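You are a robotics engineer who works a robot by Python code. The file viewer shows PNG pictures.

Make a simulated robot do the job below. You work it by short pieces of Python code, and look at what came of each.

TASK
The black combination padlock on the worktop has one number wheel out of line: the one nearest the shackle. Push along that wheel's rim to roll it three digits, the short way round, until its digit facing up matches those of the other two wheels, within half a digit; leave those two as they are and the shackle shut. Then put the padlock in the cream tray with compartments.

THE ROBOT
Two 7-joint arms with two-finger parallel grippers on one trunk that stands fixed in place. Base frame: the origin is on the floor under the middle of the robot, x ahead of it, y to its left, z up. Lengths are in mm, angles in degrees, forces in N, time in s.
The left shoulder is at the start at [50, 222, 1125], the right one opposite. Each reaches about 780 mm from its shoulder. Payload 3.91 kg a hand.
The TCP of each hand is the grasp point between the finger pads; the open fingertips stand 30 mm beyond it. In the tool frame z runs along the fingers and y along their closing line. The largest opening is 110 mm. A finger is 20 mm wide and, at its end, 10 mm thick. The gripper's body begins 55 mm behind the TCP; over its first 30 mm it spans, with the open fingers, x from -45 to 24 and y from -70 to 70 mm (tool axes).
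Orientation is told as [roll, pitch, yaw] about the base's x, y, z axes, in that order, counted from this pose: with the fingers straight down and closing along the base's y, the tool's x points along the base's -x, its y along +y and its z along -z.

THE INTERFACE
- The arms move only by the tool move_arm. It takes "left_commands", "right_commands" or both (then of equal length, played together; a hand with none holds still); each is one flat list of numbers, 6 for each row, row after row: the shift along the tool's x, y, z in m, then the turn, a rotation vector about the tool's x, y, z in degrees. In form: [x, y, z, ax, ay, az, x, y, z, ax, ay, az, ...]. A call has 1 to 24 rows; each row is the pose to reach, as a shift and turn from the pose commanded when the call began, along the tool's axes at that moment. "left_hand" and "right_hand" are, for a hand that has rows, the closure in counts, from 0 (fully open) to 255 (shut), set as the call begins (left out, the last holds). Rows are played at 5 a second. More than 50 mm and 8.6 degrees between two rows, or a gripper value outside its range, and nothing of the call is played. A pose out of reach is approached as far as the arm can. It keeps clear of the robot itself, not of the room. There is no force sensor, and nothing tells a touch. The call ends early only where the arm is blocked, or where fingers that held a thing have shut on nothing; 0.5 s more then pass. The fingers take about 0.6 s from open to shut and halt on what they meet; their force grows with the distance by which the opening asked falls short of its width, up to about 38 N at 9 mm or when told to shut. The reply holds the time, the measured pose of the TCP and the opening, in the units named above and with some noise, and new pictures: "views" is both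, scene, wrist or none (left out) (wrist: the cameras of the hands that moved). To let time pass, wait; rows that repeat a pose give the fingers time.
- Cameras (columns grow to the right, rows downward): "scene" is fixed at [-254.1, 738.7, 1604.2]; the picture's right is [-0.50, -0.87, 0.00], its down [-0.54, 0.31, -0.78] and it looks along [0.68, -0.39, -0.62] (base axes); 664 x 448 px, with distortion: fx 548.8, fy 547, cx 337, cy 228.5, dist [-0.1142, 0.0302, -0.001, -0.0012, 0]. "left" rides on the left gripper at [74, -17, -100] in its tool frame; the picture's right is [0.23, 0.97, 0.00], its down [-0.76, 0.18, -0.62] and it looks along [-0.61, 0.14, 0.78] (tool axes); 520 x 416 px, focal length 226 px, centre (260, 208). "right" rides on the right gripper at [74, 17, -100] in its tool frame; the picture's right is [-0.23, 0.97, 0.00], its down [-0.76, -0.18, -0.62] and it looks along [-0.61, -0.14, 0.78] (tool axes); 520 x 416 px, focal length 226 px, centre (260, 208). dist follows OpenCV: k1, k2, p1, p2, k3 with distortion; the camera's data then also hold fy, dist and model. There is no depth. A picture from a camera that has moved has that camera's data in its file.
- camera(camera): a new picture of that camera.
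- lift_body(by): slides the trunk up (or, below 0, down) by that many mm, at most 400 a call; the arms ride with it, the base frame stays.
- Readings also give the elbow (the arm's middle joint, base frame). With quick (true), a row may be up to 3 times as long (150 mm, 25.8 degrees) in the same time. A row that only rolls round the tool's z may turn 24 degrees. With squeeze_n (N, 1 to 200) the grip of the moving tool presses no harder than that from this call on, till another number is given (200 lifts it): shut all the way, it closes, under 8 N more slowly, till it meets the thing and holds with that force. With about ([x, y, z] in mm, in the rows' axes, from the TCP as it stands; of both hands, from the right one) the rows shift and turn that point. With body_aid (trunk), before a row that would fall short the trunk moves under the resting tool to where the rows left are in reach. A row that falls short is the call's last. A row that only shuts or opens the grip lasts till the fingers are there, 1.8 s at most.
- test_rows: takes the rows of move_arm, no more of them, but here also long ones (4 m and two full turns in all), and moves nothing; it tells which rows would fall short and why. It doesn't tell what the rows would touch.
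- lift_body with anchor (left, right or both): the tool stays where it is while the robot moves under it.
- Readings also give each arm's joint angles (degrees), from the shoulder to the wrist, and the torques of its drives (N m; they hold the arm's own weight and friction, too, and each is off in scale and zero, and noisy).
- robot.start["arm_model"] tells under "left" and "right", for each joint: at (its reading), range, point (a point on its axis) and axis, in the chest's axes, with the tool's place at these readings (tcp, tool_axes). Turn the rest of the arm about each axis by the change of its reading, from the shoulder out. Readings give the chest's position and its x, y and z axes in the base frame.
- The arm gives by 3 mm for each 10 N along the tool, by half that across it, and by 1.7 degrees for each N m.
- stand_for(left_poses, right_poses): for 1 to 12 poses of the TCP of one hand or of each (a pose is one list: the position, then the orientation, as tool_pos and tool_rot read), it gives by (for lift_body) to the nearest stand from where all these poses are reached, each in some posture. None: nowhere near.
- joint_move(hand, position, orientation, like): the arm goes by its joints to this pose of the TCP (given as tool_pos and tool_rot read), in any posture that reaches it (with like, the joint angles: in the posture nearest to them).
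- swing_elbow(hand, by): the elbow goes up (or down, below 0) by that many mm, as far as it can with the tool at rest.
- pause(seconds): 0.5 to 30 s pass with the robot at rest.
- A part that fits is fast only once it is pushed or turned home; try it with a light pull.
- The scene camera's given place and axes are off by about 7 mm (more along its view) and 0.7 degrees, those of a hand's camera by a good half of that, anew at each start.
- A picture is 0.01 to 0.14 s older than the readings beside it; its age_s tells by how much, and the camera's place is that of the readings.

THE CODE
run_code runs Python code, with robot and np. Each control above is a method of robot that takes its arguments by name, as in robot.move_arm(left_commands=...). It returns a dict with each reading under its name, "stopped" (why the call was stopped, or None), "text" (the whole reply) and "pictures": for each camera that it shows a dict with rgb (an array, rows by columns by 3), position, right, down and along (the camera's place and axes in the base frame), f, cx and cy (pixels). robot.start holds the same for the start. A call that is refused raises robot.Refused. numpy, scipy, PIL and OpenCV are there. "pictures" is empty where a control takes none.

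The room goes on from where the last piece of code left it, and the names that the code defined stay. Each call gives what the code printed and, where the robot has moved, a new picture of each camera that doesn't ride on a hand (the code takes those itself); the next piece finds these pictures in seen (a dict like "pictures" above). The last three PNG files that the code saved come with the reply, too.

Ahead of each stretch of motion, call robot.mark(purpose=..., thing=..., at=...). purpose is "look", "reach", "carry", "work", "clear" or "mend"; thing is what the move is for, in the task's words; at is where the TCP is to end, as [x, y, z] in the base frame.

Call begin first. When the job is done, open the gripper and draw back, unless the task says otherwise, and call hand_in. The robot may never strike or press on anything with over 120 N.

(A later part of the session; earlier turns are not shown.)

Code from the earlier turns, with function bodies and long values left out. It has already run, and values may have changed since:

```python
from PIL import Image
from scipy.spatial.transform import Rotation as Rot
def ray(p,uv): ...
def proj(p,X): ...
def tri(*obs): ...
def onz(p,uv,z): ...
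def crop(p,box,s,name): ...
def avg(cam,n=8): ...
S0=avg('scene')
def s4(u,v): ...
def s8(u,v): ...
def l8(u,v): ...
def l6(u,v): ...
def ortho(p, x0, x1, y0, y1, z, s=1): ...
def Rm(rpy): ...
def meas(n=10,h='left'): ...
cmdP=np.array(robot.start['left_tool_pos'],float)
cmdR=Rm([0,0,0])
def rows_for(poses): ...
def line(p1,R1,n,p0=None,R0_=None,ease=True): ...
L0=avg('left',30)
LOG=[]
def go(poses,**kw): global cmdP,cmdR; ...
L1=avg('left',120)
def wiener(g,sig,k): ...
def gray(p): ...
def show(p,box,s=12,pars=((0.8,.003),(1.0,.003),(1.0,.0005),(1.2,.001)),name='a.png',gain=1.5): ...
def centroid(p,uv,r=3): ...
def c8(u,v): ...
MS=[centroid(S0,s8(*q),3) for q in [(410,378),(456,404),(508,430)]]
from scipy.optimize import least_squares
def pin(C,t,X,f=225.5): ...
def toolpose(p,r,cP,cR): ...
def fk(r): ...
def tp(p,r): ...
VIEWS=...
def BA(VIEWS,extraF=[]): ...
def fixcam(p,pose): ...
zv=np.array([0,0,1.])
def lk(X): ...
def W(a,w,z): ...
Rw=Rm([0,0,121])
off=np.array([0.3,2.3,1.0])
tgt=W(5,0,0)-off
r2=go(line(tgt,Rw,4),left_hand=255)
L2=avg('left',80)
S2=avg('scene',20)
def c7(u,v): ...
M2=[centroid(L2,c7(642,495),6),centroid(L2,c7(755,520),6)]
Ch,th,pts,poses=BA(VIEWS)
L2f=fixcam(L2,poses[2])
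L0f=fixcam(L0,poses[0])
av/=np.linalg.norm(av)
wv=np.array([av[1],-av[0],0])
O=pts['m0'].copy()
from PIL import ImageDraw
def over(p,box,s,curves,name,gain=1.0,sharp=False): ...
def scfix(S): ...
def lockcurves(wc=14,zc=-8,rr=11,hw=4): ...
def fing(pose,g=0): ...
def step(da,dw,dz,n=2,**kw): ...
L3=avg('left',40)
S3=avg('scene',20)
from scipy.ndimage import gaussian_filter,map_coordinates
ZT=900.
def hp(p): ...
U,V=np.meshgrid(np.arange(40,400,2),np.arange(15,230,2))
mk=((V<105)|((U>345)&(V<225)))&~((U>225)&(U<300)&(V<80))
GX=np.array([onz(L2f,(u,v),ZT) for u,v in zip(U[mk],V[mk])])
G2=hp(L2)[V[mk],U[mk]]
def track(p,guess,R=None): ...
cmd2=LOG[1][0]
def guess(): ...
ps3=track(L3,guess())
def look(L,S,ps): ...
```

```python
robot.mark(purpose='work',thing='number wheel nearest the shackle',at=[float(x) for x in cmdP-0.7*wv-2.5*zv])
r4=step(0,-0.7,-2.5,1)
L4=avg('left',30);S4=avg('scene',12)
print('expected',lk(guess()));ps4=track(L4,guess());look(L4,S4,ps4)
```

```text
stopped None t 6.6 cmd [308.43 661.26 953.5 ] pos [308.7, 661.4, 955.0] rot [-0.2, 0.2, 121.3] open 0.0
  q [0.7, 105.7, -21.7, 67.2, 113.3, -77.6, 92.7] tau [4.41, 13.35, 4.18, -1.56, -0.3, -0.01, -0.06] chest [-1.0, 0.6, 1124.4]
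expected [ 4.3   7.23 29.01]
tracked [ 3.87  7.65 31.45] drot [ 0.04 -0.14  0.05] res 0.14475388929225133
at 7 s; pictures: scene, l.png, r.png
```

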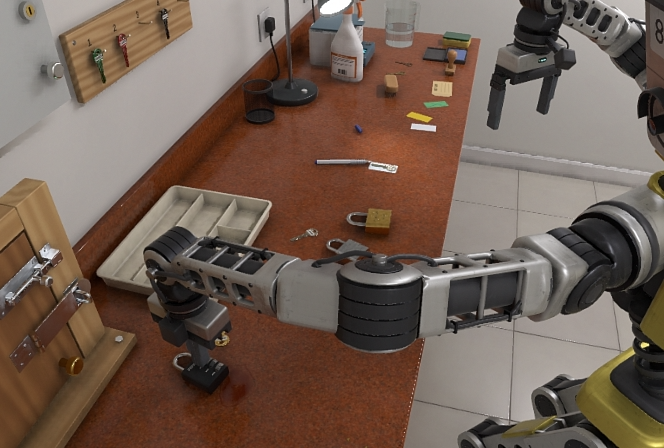

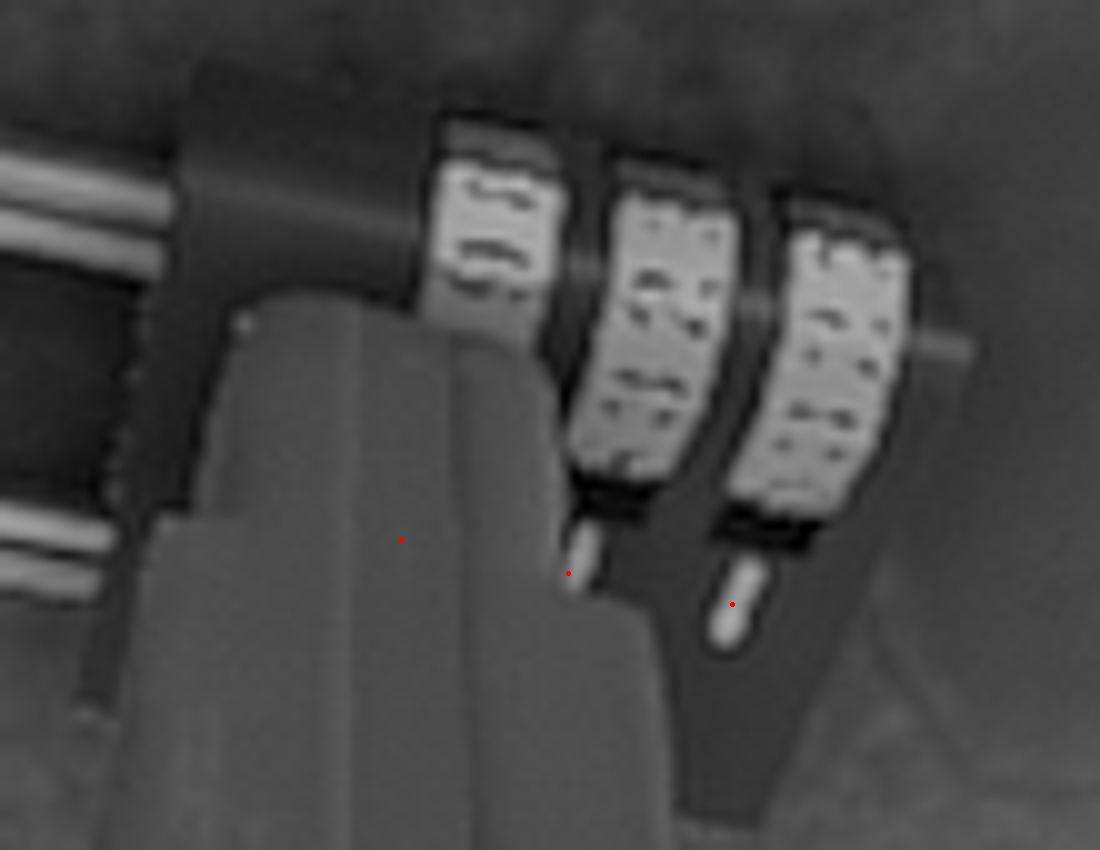

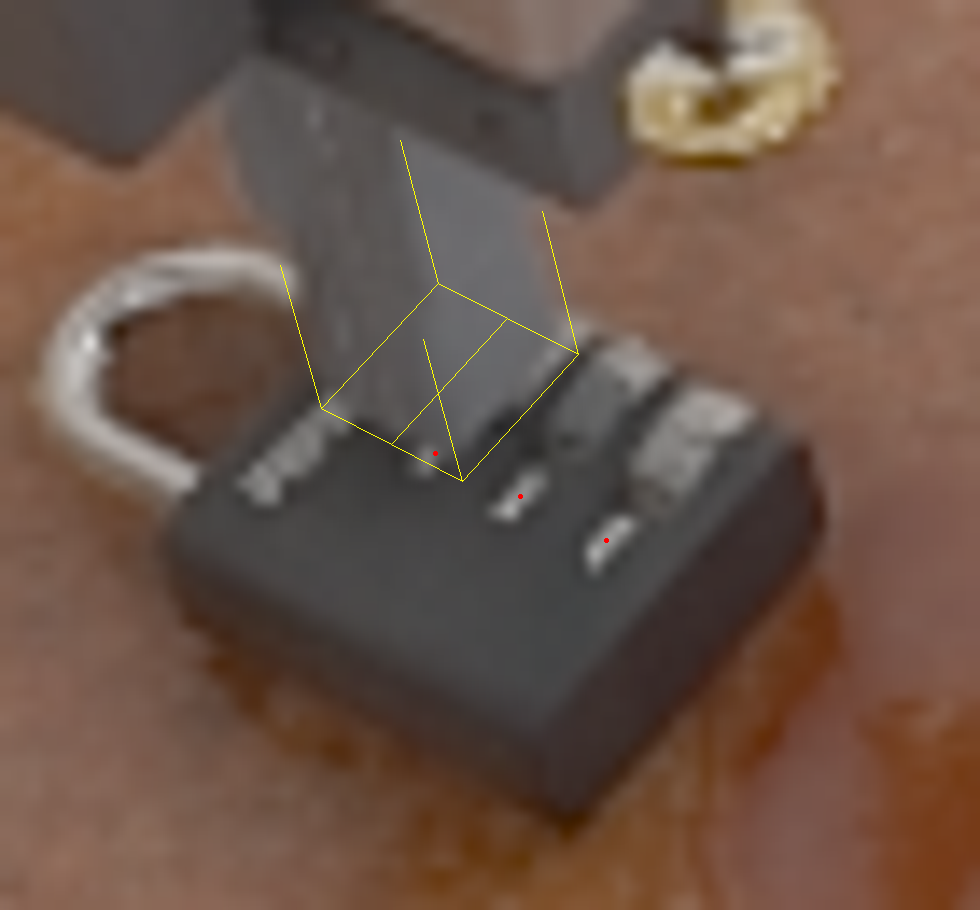

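```python
robot.mark(purpose='work',thing='number wheel nearest the shackle',at=[float(x) for x in cmdP+20*wv])
r5=step(0.1,7,0.2,3)
L5=avg('left',30);S5=avg('scene',12)
print('expected',lk(guess()));ps5=track(L5,guess());look(L5,S5,ps5)
```

```text
stopped None t 7.5 cmd [312.17 655.34 953.7 ] pos [311.1, 656.6, 954.1] rot [-0.2, 0.1, 121.3] open 0.0
  q [0.9, 106.0, -21.8, 68.5, 113.2, -77.2, 93.9] tau [4.08, 13.49, 4.16, -1.2, -0.05, -0.19, 0.07] chest [-1.0, 0.7, 1124.4]
expected [ 4.4  14.23 29.21]
tracked [ 3.41 13.08 31.38] drot [ 0.16 -0.18  0.05] res 0.17237423447061634
at 8 s; pictures: scene, l.png, r.png
```

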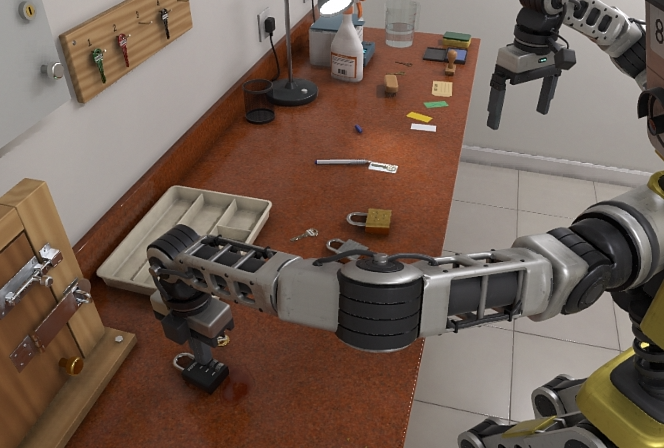

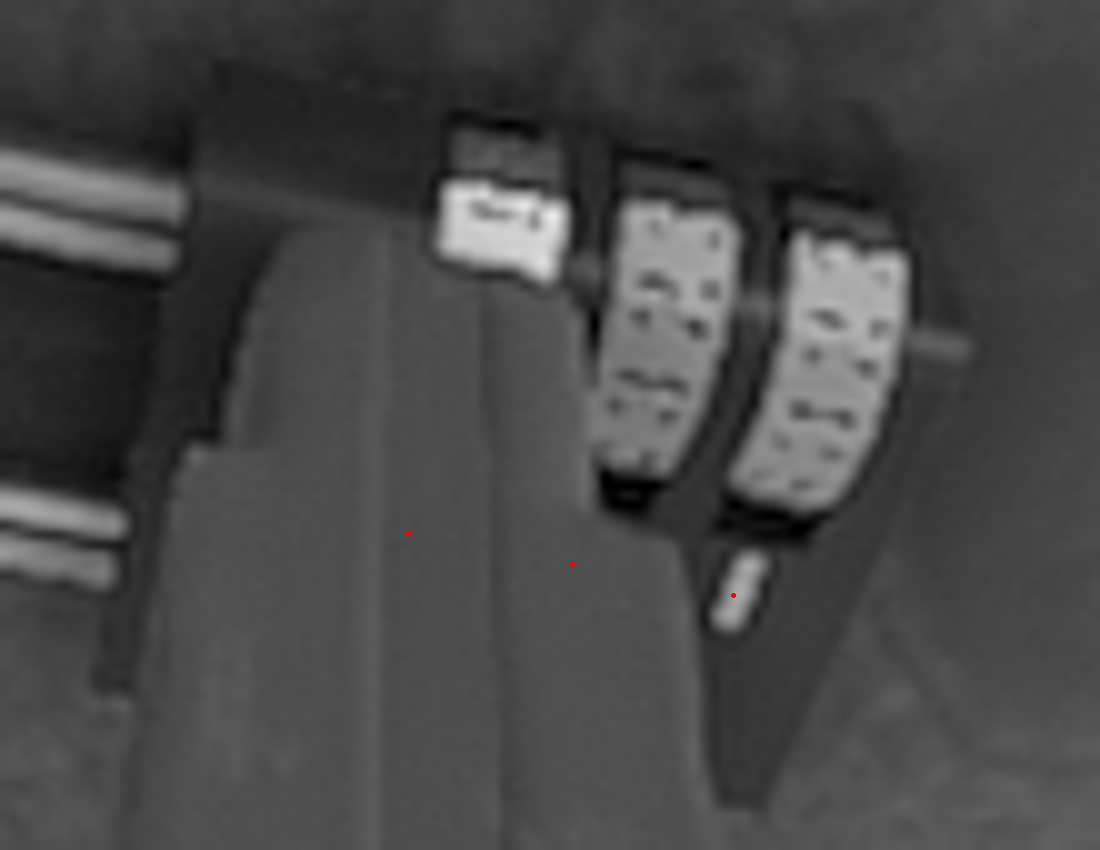

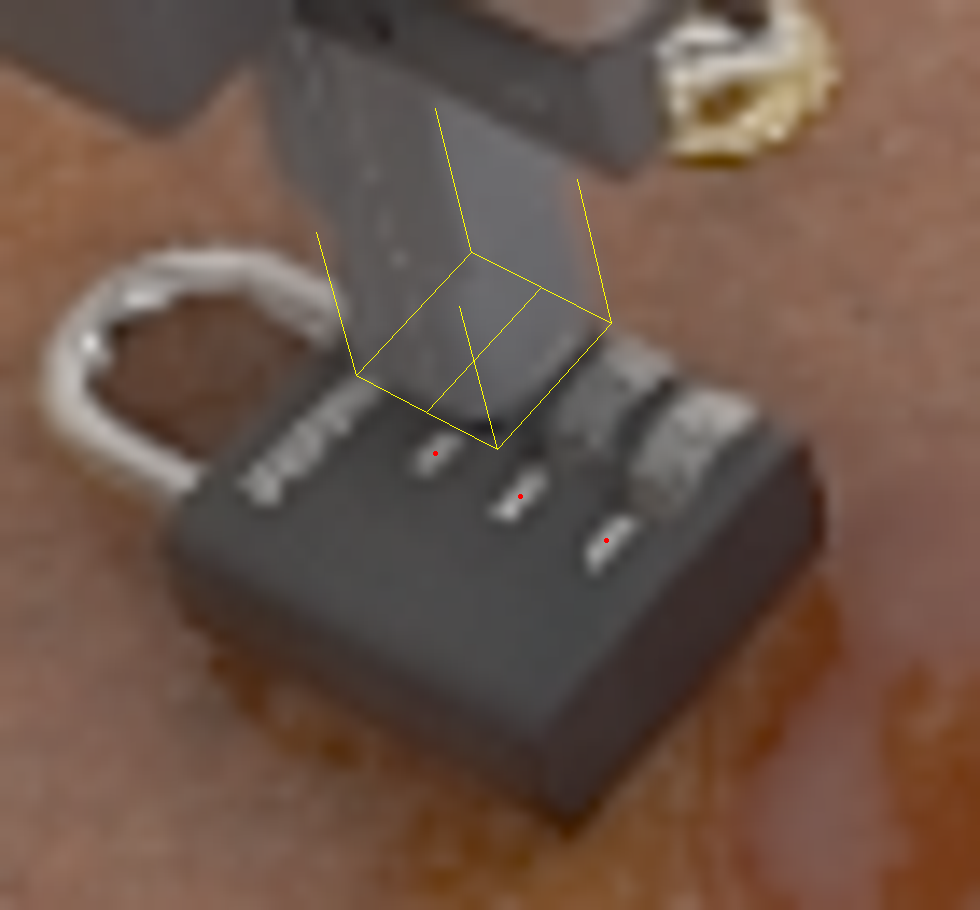

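```python
r6=step(0.8,14.2,0,6)
L6=avg('left',20);S6=avg('scene',12)
print('expected',lk(guess()));ps6=track(L6,guess());look(L6,S6,ps6)
```

```text
stopped None t 9.0 cmd [320.26 643.65 953.7 ] pos [318.2, 645.3, 954.0] rot [0.0, 0.1, 121.2] open 0.0
  q [-2.5, 106.7, -18.9, 70.2, 113.6, -76.5, 96.1] tau [4.92, 14.4, 5.01, -2.01, -0.11, -0.01, 0.05] chest [-0.7, 0.0, 1124.9]
expected [ 5.2  28.43 29.21]
tracked [ 5.16 27.54 31.08] drot [0.13 0.01 0.03] res 0.24404532335469553
at 9 s; pictures: scene, l.png, r.png
```

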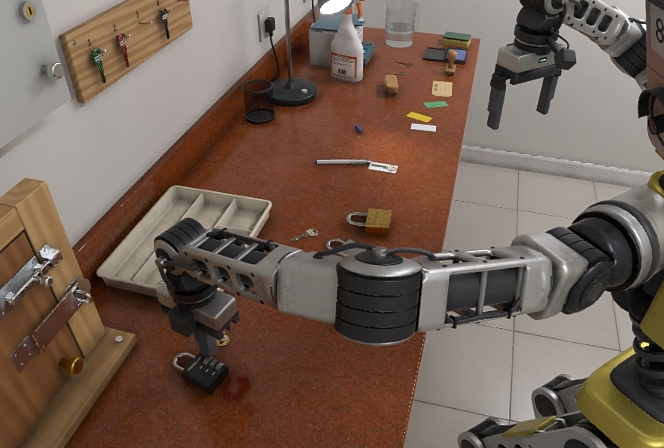

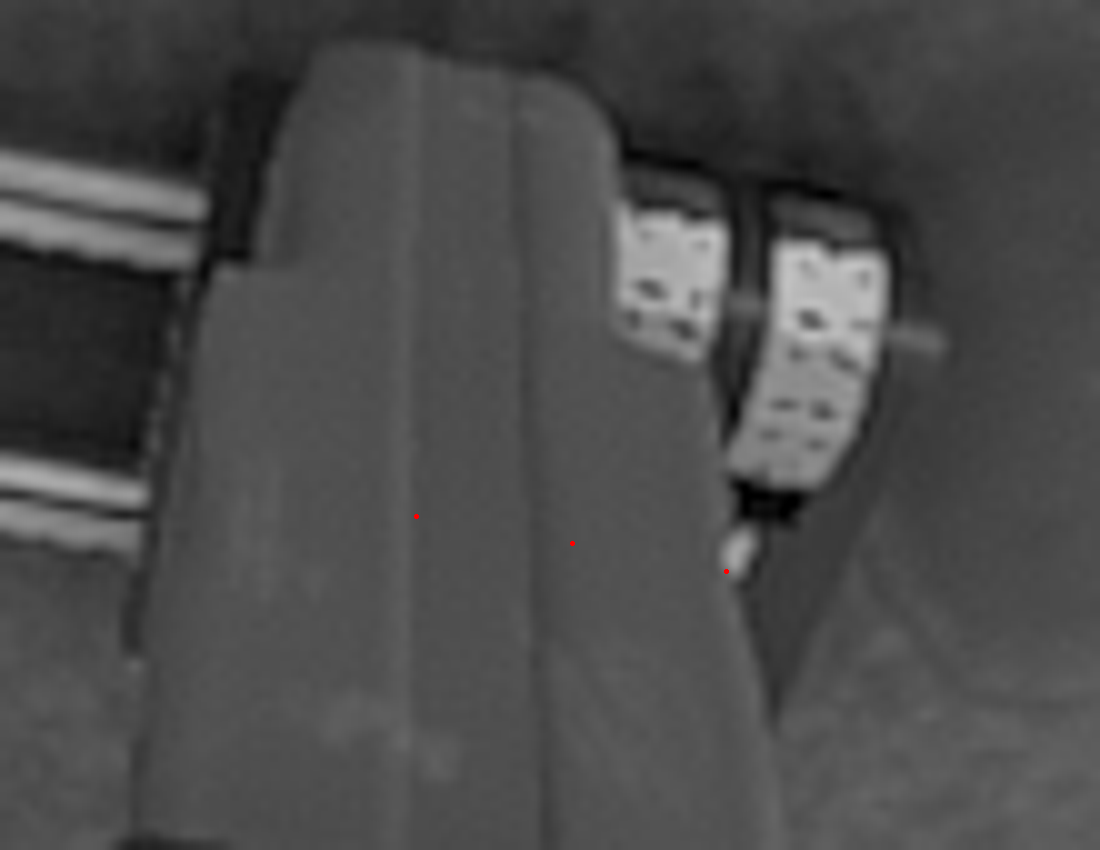

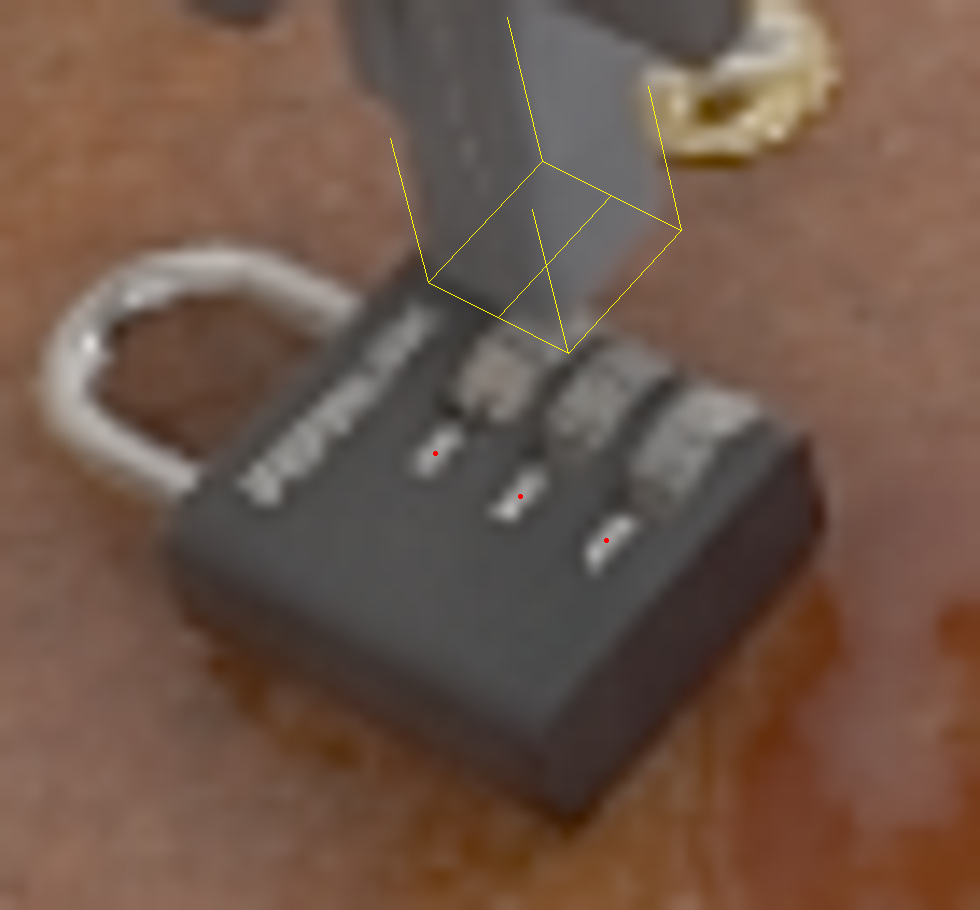

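```python
p0=cmdP.copy()
robot.mark(purpose='reach',thing='black combination padlock',at=[float(x) for x in p0+4*av-25*wv+10*zv])
r7=go([(p0+5*zv,cmdR),(p0+9*zv-1*wv,cmdR),(p0+1.5*av-9*wv+10*zv,cmdR),(p0+3*av-19*wv+10*zv,cmdR),(p0+4*av-25*wv+10*zv,cmdR)])
L7=avg('left',60);S7=avg('scene',12)
print('expected',lk(guess()));ps7=track(L7,guess());look(L7,S7,ps7)
show(L7,(262,128,332,188),8,gain=1.2)
```

```text
stopped None t 10.4 cmd [310.63 667.06 963.7 ] pos [310.9, 667.7, 962.7] rot [0.0, 0.2, 121.2] open 0.0
  q [-3.3, 105.6, -17.0, 64.0, 113.6, -79.4, 91.1] tau [5.47, 14.81, 5.02, -2.27, -0.14, 0.06, -0.05] chest [-0.6, 0.3, 1124.9]
expected [ 9.2   3.43 39.21]
tracked [ 9.34  2.73 39.7 ] drot [-0.08  0.01  0.  ] res 0.13835059721064238
at 10 s; pictures: scene, l.png, r.png, a.png
```

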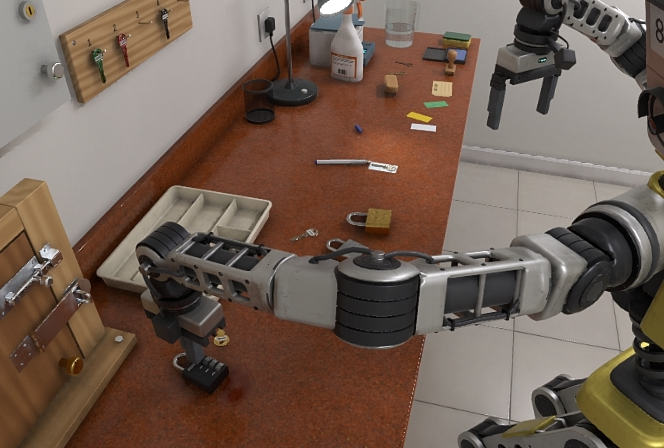

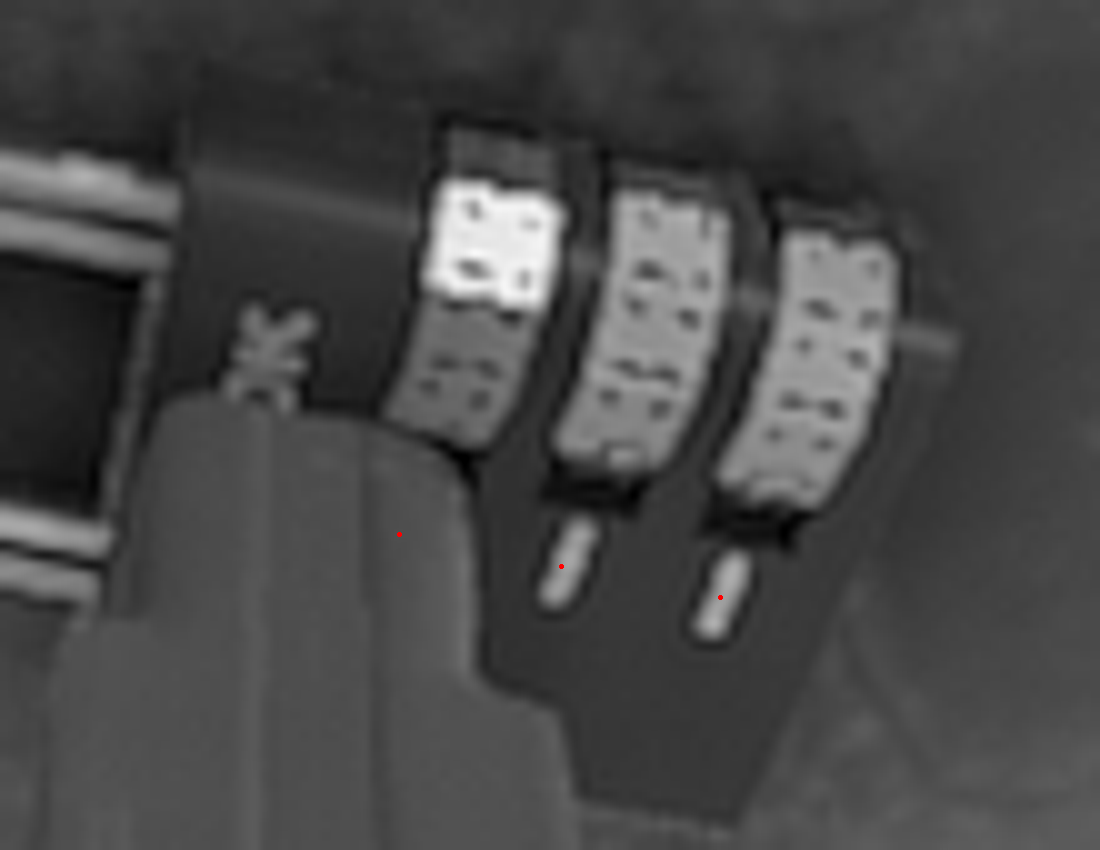

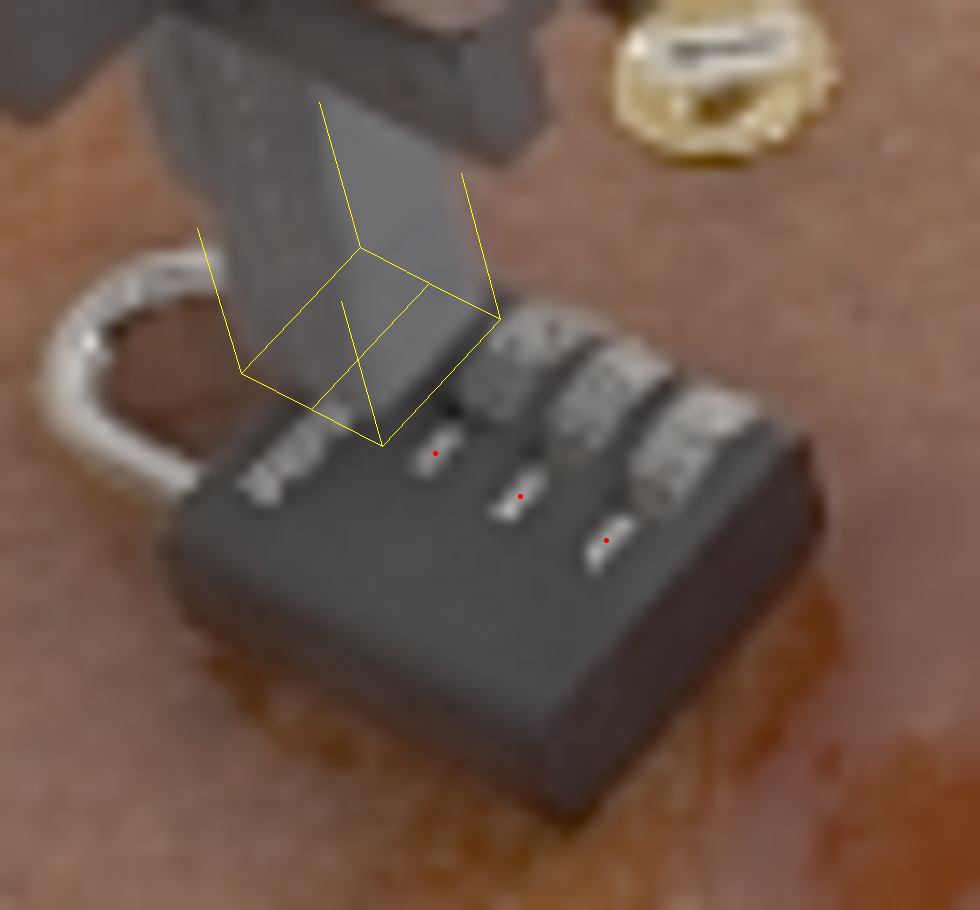

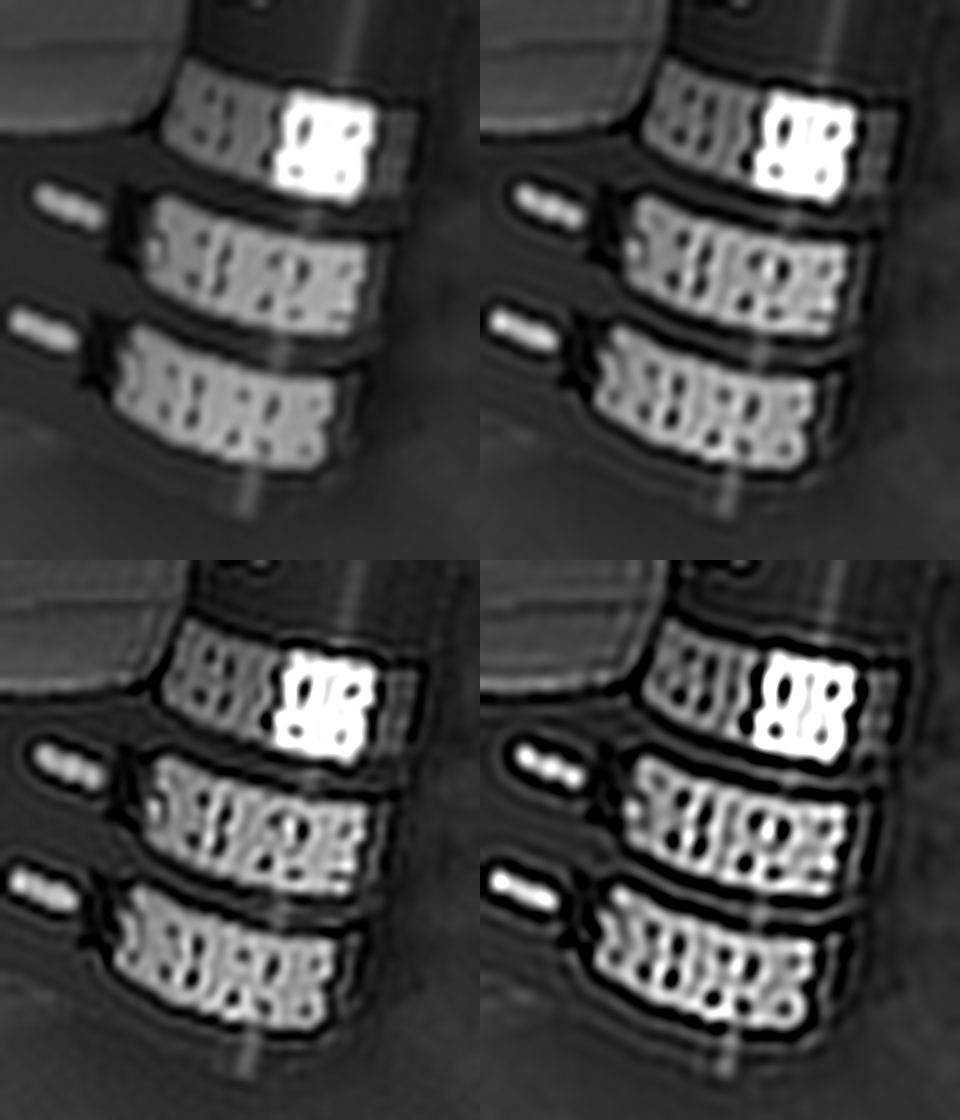

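```python
def unwrap(Lf,wc=16.2,zc=-8.5,rr=11,a0=-0.7):
    g=wiener(gray(Lf),0.8,.003);g=np.log(np.clip(g,5,None));T=np.radians(np.arange(-35,95,0.5));A=np.arange(4.2,-4.2,-0.1);out=[]
    for i in range(3):
        X=np.array([W(a0-12*i+a,wc+rr*np.sin(t),zc+rr*np.cos(t)) for a in A for t in T]);uv=proj(Lf,X)
        u=map_coordinates(g,[uv[:,1],uv[:,0]],order=3).reshape(len(A),len(T))
        out.append(u-np.percentile(u[10:-10],85,axis=0))
    return out
ims=[]
for Lf in (L2f,fixcam(L7,ps7)):
    u=unwrap(Lf);ims.append(np.vstack(u))
    for i,j in((0,1),(0,2),(1,2)):
        sc=[max(np.corrcoef(u[i][16+d:68+d,70+s:190+s].ravel(),u[j][16:68,70:190].ravel())[0,1] for d in range(-5,6)) for s in range(-45,46)]
        print(i,j,(np.argmax(sc)-45)/2,'deg',round(max(sc),2))
im=np.hstack(ims);Image.fromarray(np.clip(230+im*330,0,255).astype(np.uint8)).resize((im.shape[1]*2,im.shape[0]*2)).save('a.png')
```

```text
0 1 1.0 deg 0.53
0 2 1.0 deg 0.45
1 2 0.5 deg 0.92
0 1 -12.5 deg 0.82
0 2 -11.5 deg 0.78
1 2 0.5 deg 0.89
at 10 s; pictures: a.png
```

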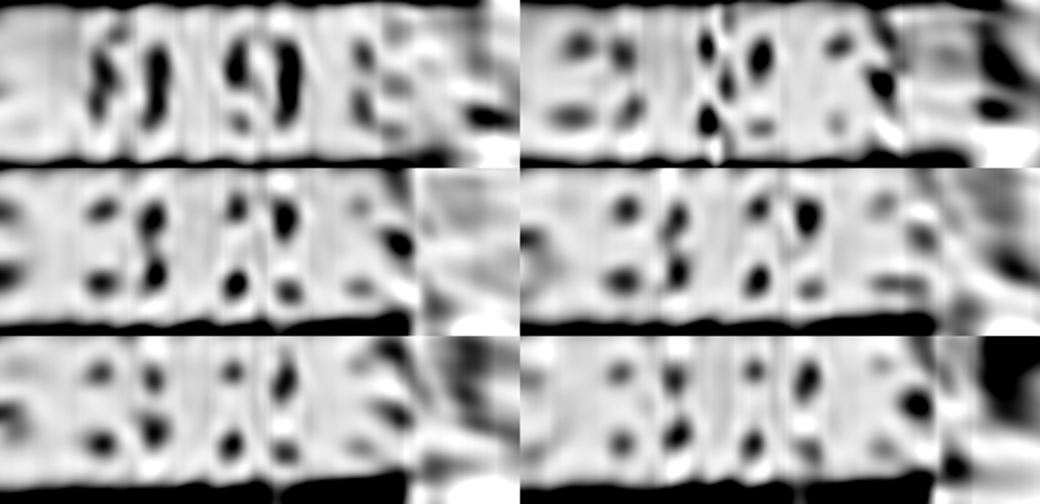

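```python
def C(a,w,z): return W(a,w,z)-poses[2][0]+cmd2
robot.mark(purpose='work',thing='number wheel nearest the shackle',at=[float(x) for x in C(4.8,13.6,29.3)])
r8=go([(C(*q),cmdR) for q in [(6,8,36.5),(4.7,10,33),(4.7,10,29.3),(4.7,11.2,29.2),(4.8,12.6,29.2),(4.8,13.6,29.2)]])
L8=avg('left',30);S8=avg('scene',6)
print('expected',lk(guess()));ps8=track(L8,guess());look(L8,S8,ps8)
```

```text
stopped None t 11.8 cmd [312.18 656.09 953.69] pos [313.2, 657.7, 954.4] rot [-0.1, 0.1, 121.3] open 0.0
  q [-0.7, 105.8, -20.3, 67.8, 113.2, -77.4, 93.7] tau [3.88, 14.15, 5.35, -1.52, 0.06, 0.1, 0.05] chest [-0.8, 0.0, 1124.9]
expected [ 4.8 13.6 29.2]
tracked [ 4.78 13.19 31.38] drot [ 0.07 -0.02  0.04] res 0.17305720318181178
at 12 s; pictures: scene, l.png, r.png
```

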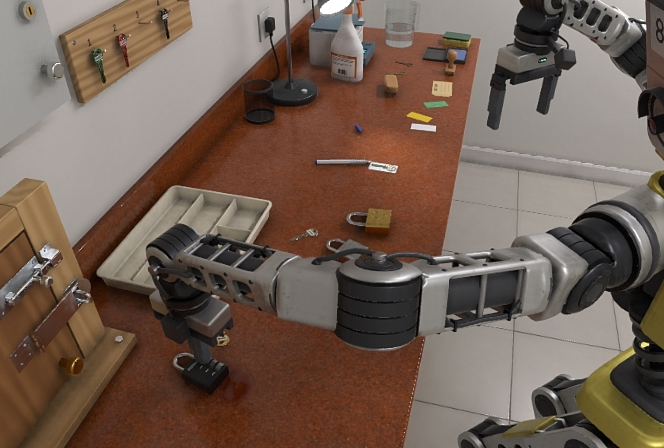

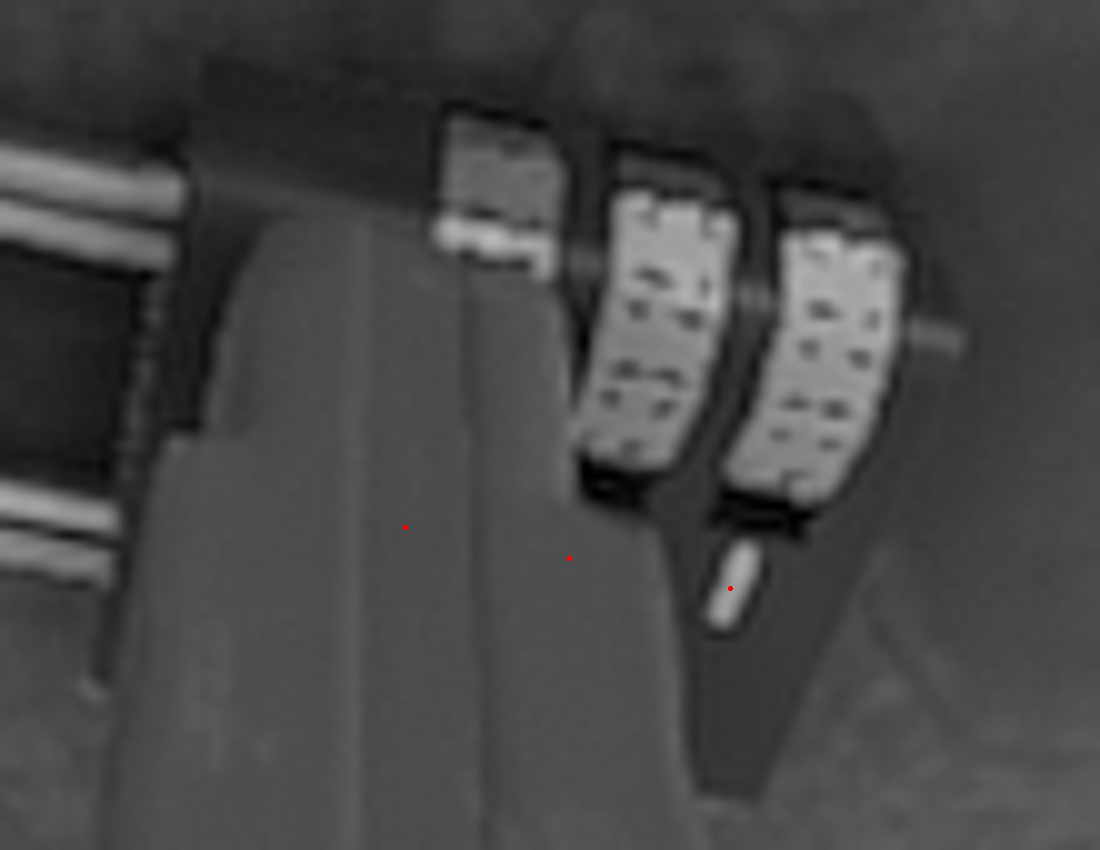

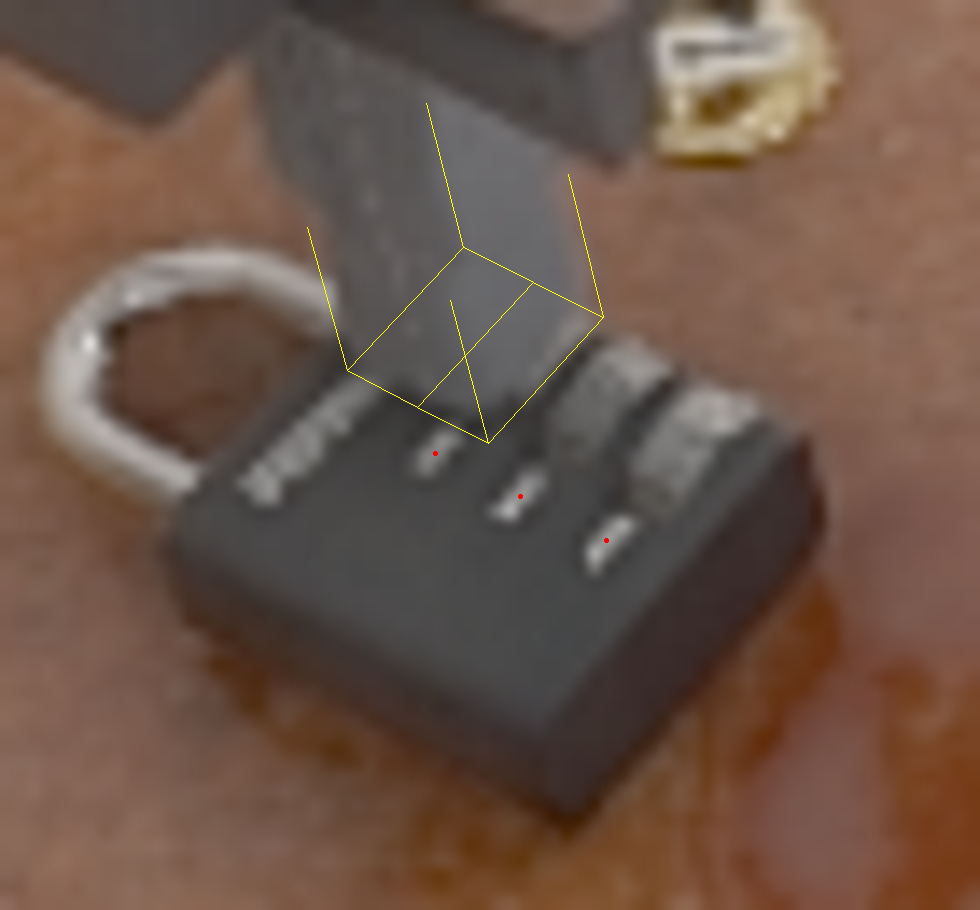

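```python
Sf=scfix(S0)
TR={}
for n,a,b in [('t1',(530,520),(912,118)),('t2',(765,128),(115,525)),('d1',(622,117),(250,645)),('d2',(489,95),(352,757)),('d1b',(366,470),(955,322)),('d2b',(212,438),(1012,484)),('x1',(551,223),(452,552)),('x2',(468,342),(686,442))]:
    TR[n]=tri((Sf,s4(*a)),(L0f,l6(*b)))[0];print(n,tri((Sf,s4(*a)),(L0f,l6(*b))))
print('key tip',onz(Sf,s4(366,388),904))
Rg=Rm([0,-32,121.2])
Pg=C(9.8,8.7,900+33.2-O[2]);Ppre=Pg+14*zv
print(robot.test_rows(left_commands=rows_for([(cmdP+9*zv,cmdR),(Ppre,Rg),(Pg,Rg),(Pg+70*zv,Rg),([450,620,1005],Rm([0,-32,83])),([595,585,990],Rm([0,-32,45])),([595,585,936],Rm([0,-32,45]))]))['text'])
```

```text
t1 (array([418.56, 604.98, 936.64]), [2.0, 2.0])
t2 (array([619.19, 401.9 , 942.65]), [1.0, 1.0])
d1 (array([669.69, 461.52, 939.22]), [1.5, 1.5])
d2 (array([723.7 , 516.27, 939.23]), [2.1, 2.1])
d1b (array([480.26, 656.1 , 935.69]), [1.1, 1.1])
d2b (array([536.1 , 711.29, 934.15]), [1.1, 1.1])
x1 (array([609.15, 524.5 , 935.08]), [0.1, 0.1])
x2 (array([544.1 , 589.5 , 933.95]), [0.1, 0.1])
key tip [571.58 636.49 904.  ]
every row is in reach
at 12 s; pictures: scene
```

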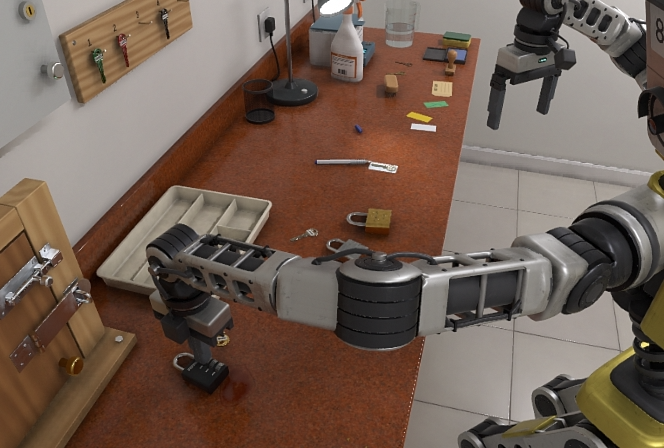

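```python
robot.mark(purpose='clear',thing='number wheel nearest the shackle',at=[float(x) for x in cmdP+11*zv])
go([(cmdP+5*zv,cmdR),(cmdP+11*zv,cmdR)])
robot.mark(purpose='reach',thing='black combination padlock',at=[float(x) for x in Pg])
Ppre=Pg+10*zv
pa=line(Ppre,Rg,8);z0=cmdP[2]
for i,f in enumerate([0,0,0.03,0.1,0.25,0.5,0.8,1]): pa[i][0][2]=z0+(Ppre[2]-z0)*f
r9=go(pa,left_hand=0)
L9=avg('left',50);S9=avg('scene',12)
ps9r=tp(L9,r9);print('reading',lk(ps9r[0]),'expected',lk(guess()))
crop(L9,(0,0,520,416),2,'a.png')
over(fixcam(L9,ps9r),(160,110,370,240),6,lockcurves(16,-8.5,11)[-2:]+fing(ps9r,55),'l.png',1.4,True)
over(scfix(S9),(150,320,260,410),10,fing(ps9r,55),'r.png',1.8)
```

```text
stopped None t 12.8 cmd [312.18 656.09 964.69] pos [311.8, 656.1, 962.8] rot [0.0, 0.2, 121.2] open 0.0
  q [0.7, 106.8, -21.1, 68.3, 113.8, -78.3, 93.8] tau [4.63, 15.14, 5.65, -2.44, -0.08, 0.01, -0.05] chest [-0.7, 0.3, 1124.9]
stopped None t 14.8 cmd [313.89 662.88 944.31] pos [314.1, 663.6, 942.9] rot [0.0, -32.0, 121.3] open 109.5
  q [-26.6, 118.7, -12.1, 79.4, 95.3, -70.8, 118.1] tau [6.66, 12.03, 4.39, -3.29, -0.5, -0.09, -0.02] chest [-0.8, 0.1, 1124.9]
reading [ 9.42  8.76 19.74] expected [ 9.8   8.7  19.82]
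at 15 s; pictures: scene, a.png, l.png, r.png
```

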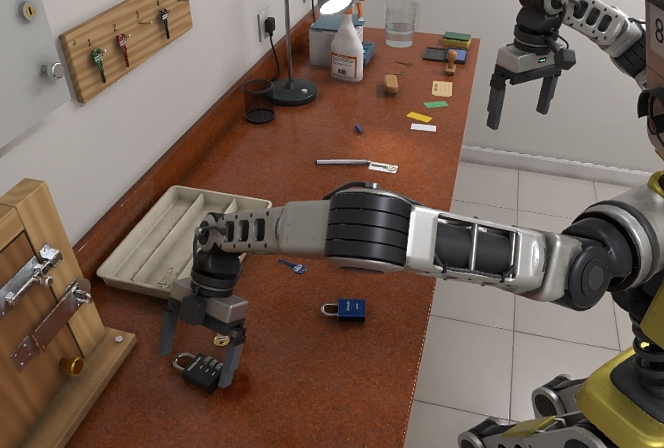

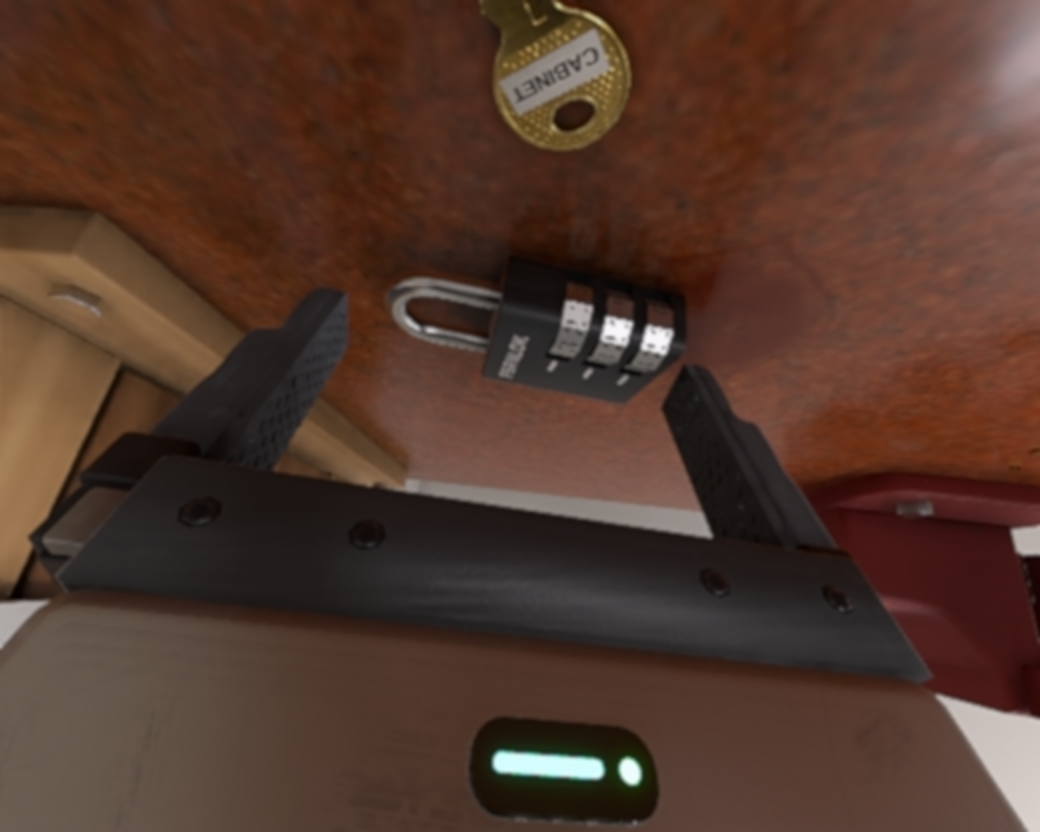

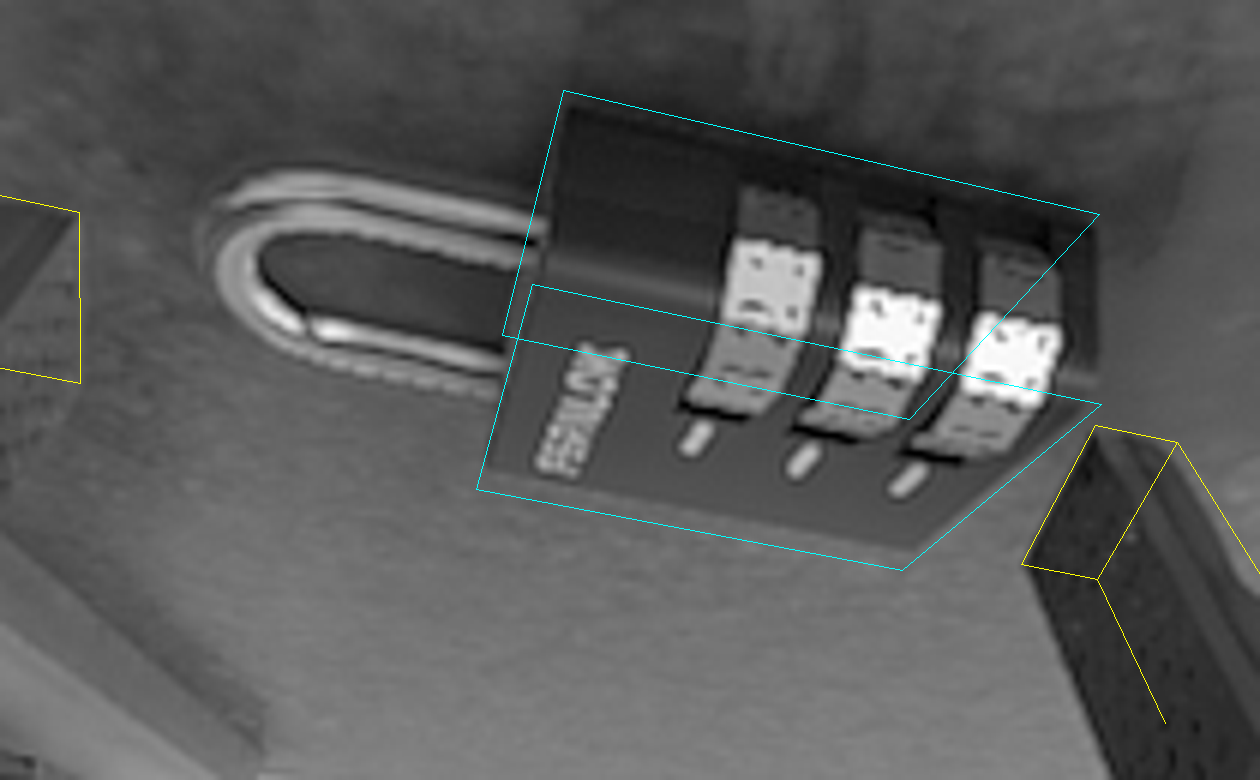

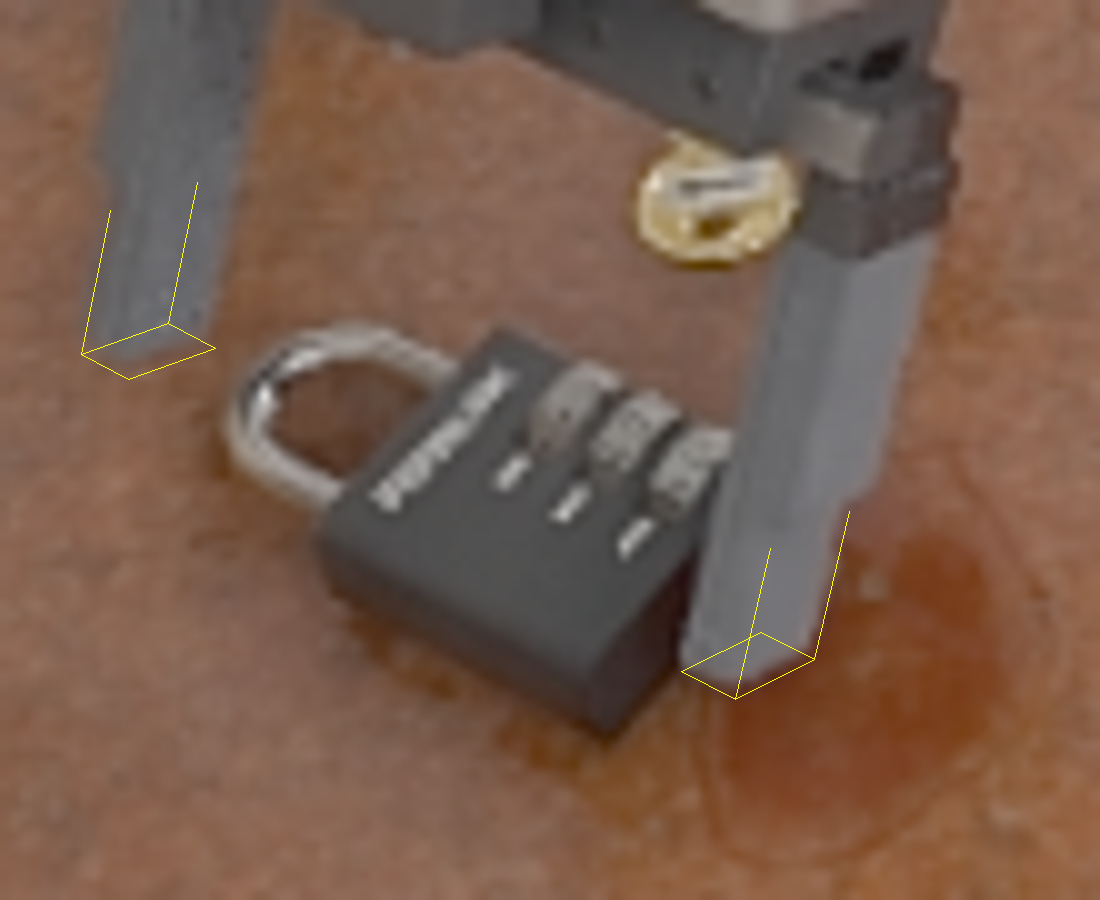

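```python
def c6(u,v): return (160+(u+.5)/6-.5,110+(v+.5)/6-.5)
M9=[centroid(L9,c6(*q),5) for q in [(697,437),(803,460),(908,480)]]
V2=[VIEWS[0],VIEWS[1],(VIEWS[2][0],dict(VIEWS[2][1],key=(266.2,54.2))),(ps9r,dict(m0=M9[0],m1=M9[1],m2=M9[2],key=(286.5,57.3)))]
Ch2,th2,pts2,poses2=BA(V2)
def fix2(p,pose):
    q=dict(p);Cw=pose[1]@Ch2;q['right'],q['down'],q['along']=Cw.T;q['position']=pose[0]+pose[1]@th2;q['cx']=259.5;q['cy']=207.5;return q
L9f=fix2(L9,poses2[3]);L2g=fix2(L2,poses2[2])
O1=O.copy();O=pts2['m0'].copy()
print('tcp',lk(poses2[3][0]))
ims=[]
for Lf in (L2g,L9f):
    u=unwrap(Lf,16.3,-7.5,10.3,-0.5);ims.append(np.vstack(u))
    for i,j in((0,1),(0,2),(1,2)):
        sc=[max(np.corrcoef(u[i][16+d:68+d,70+s:210+s].ravel(),u[j][16:68,70:210].ravel())[0,1] for d in range(-5,6)) for s in range(-45,46)]
        print(i,j,(np.argmax(sc)-45)/2,'deg',round(max(sc),2))
im=np.hstack(ims);Image.fromarray(np.clip(230+im*330,0,255).astype(np.uint8)).resize((im.shape[1]*2,im.shape[0]*2)).save('a.png')
Ha,Hb=hp(L2),hp(L9);XY=np.array([W(a,w,0) for a in np.arange(-50,70,.7) for w in np.arange(28,80,.7) if not(-8<a<45 and w>52)])
for z in np.arange(895,906,1.):
    XY[:,2]=z;ua,ub=proj(L2g,XY),proj(L9f,XY)
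    print(z,round(np.corrcoef(map_coordinates(Ha,ua.T[::-1],order=1),map_coordinates(Hb,ub.T[::-1],order=1))[0,1],2),end='; ')
O2=O.copy();O=O1
show(L9,(268,135,348,197),8,pars=((0.6,.003),(0.85,.002)),name='l.png',gain=1.0)
```

```text
cost 9.19599689806796
[  0.71   0.09   0.67  -0.03   0.18  -0.1    9.29 300.43 666.59 922.71
  31.35  11.92 347.11 618.5  902.62 419.53 771.03 915.85]
[ 0.54  0.57  0.47  0.16  0.2   0.16  0.18  0.66  0.73  1.04  0.44  0.11
  0.56  0.66  1.46  4.98 13.29 14.68]
[[-0.35  0.19  0.03  0.03  0.03  0.05]
 [-0.02 -0.08  0.2  -0.    0.   -0.  ]
 [-0.3  -0.06 -0.37  0.01 -0.    0.02]
 [ 0.68 -0.05  0.14 -0.01  0.01 -0.04]]
finger res [ 0.53 -0.05 -0.42  0.16  0.01  0.06 -0.21 -0.12]
tcp [10.4   9.57 20.55]
0 1 1.0 deg 0.52
0 2 1.0 deg 0.46
1 2 0.5 deg 0.89
0 1 10.5 deg 0.85
0 2 10.5 deg 0.82
1 2 0.0 deg 0.85
895.0 -0.14; 896.0 -0.17; 897.0 -0.13; 898.0 0.05; 899.0 0.34; 900.0 0.63; 901.0 0.77; 902.0 0.68; 903.0 0.4; 904.0 0.11; 905.0 -0.09;
at 15 s; pictures: a.png, l.png
```

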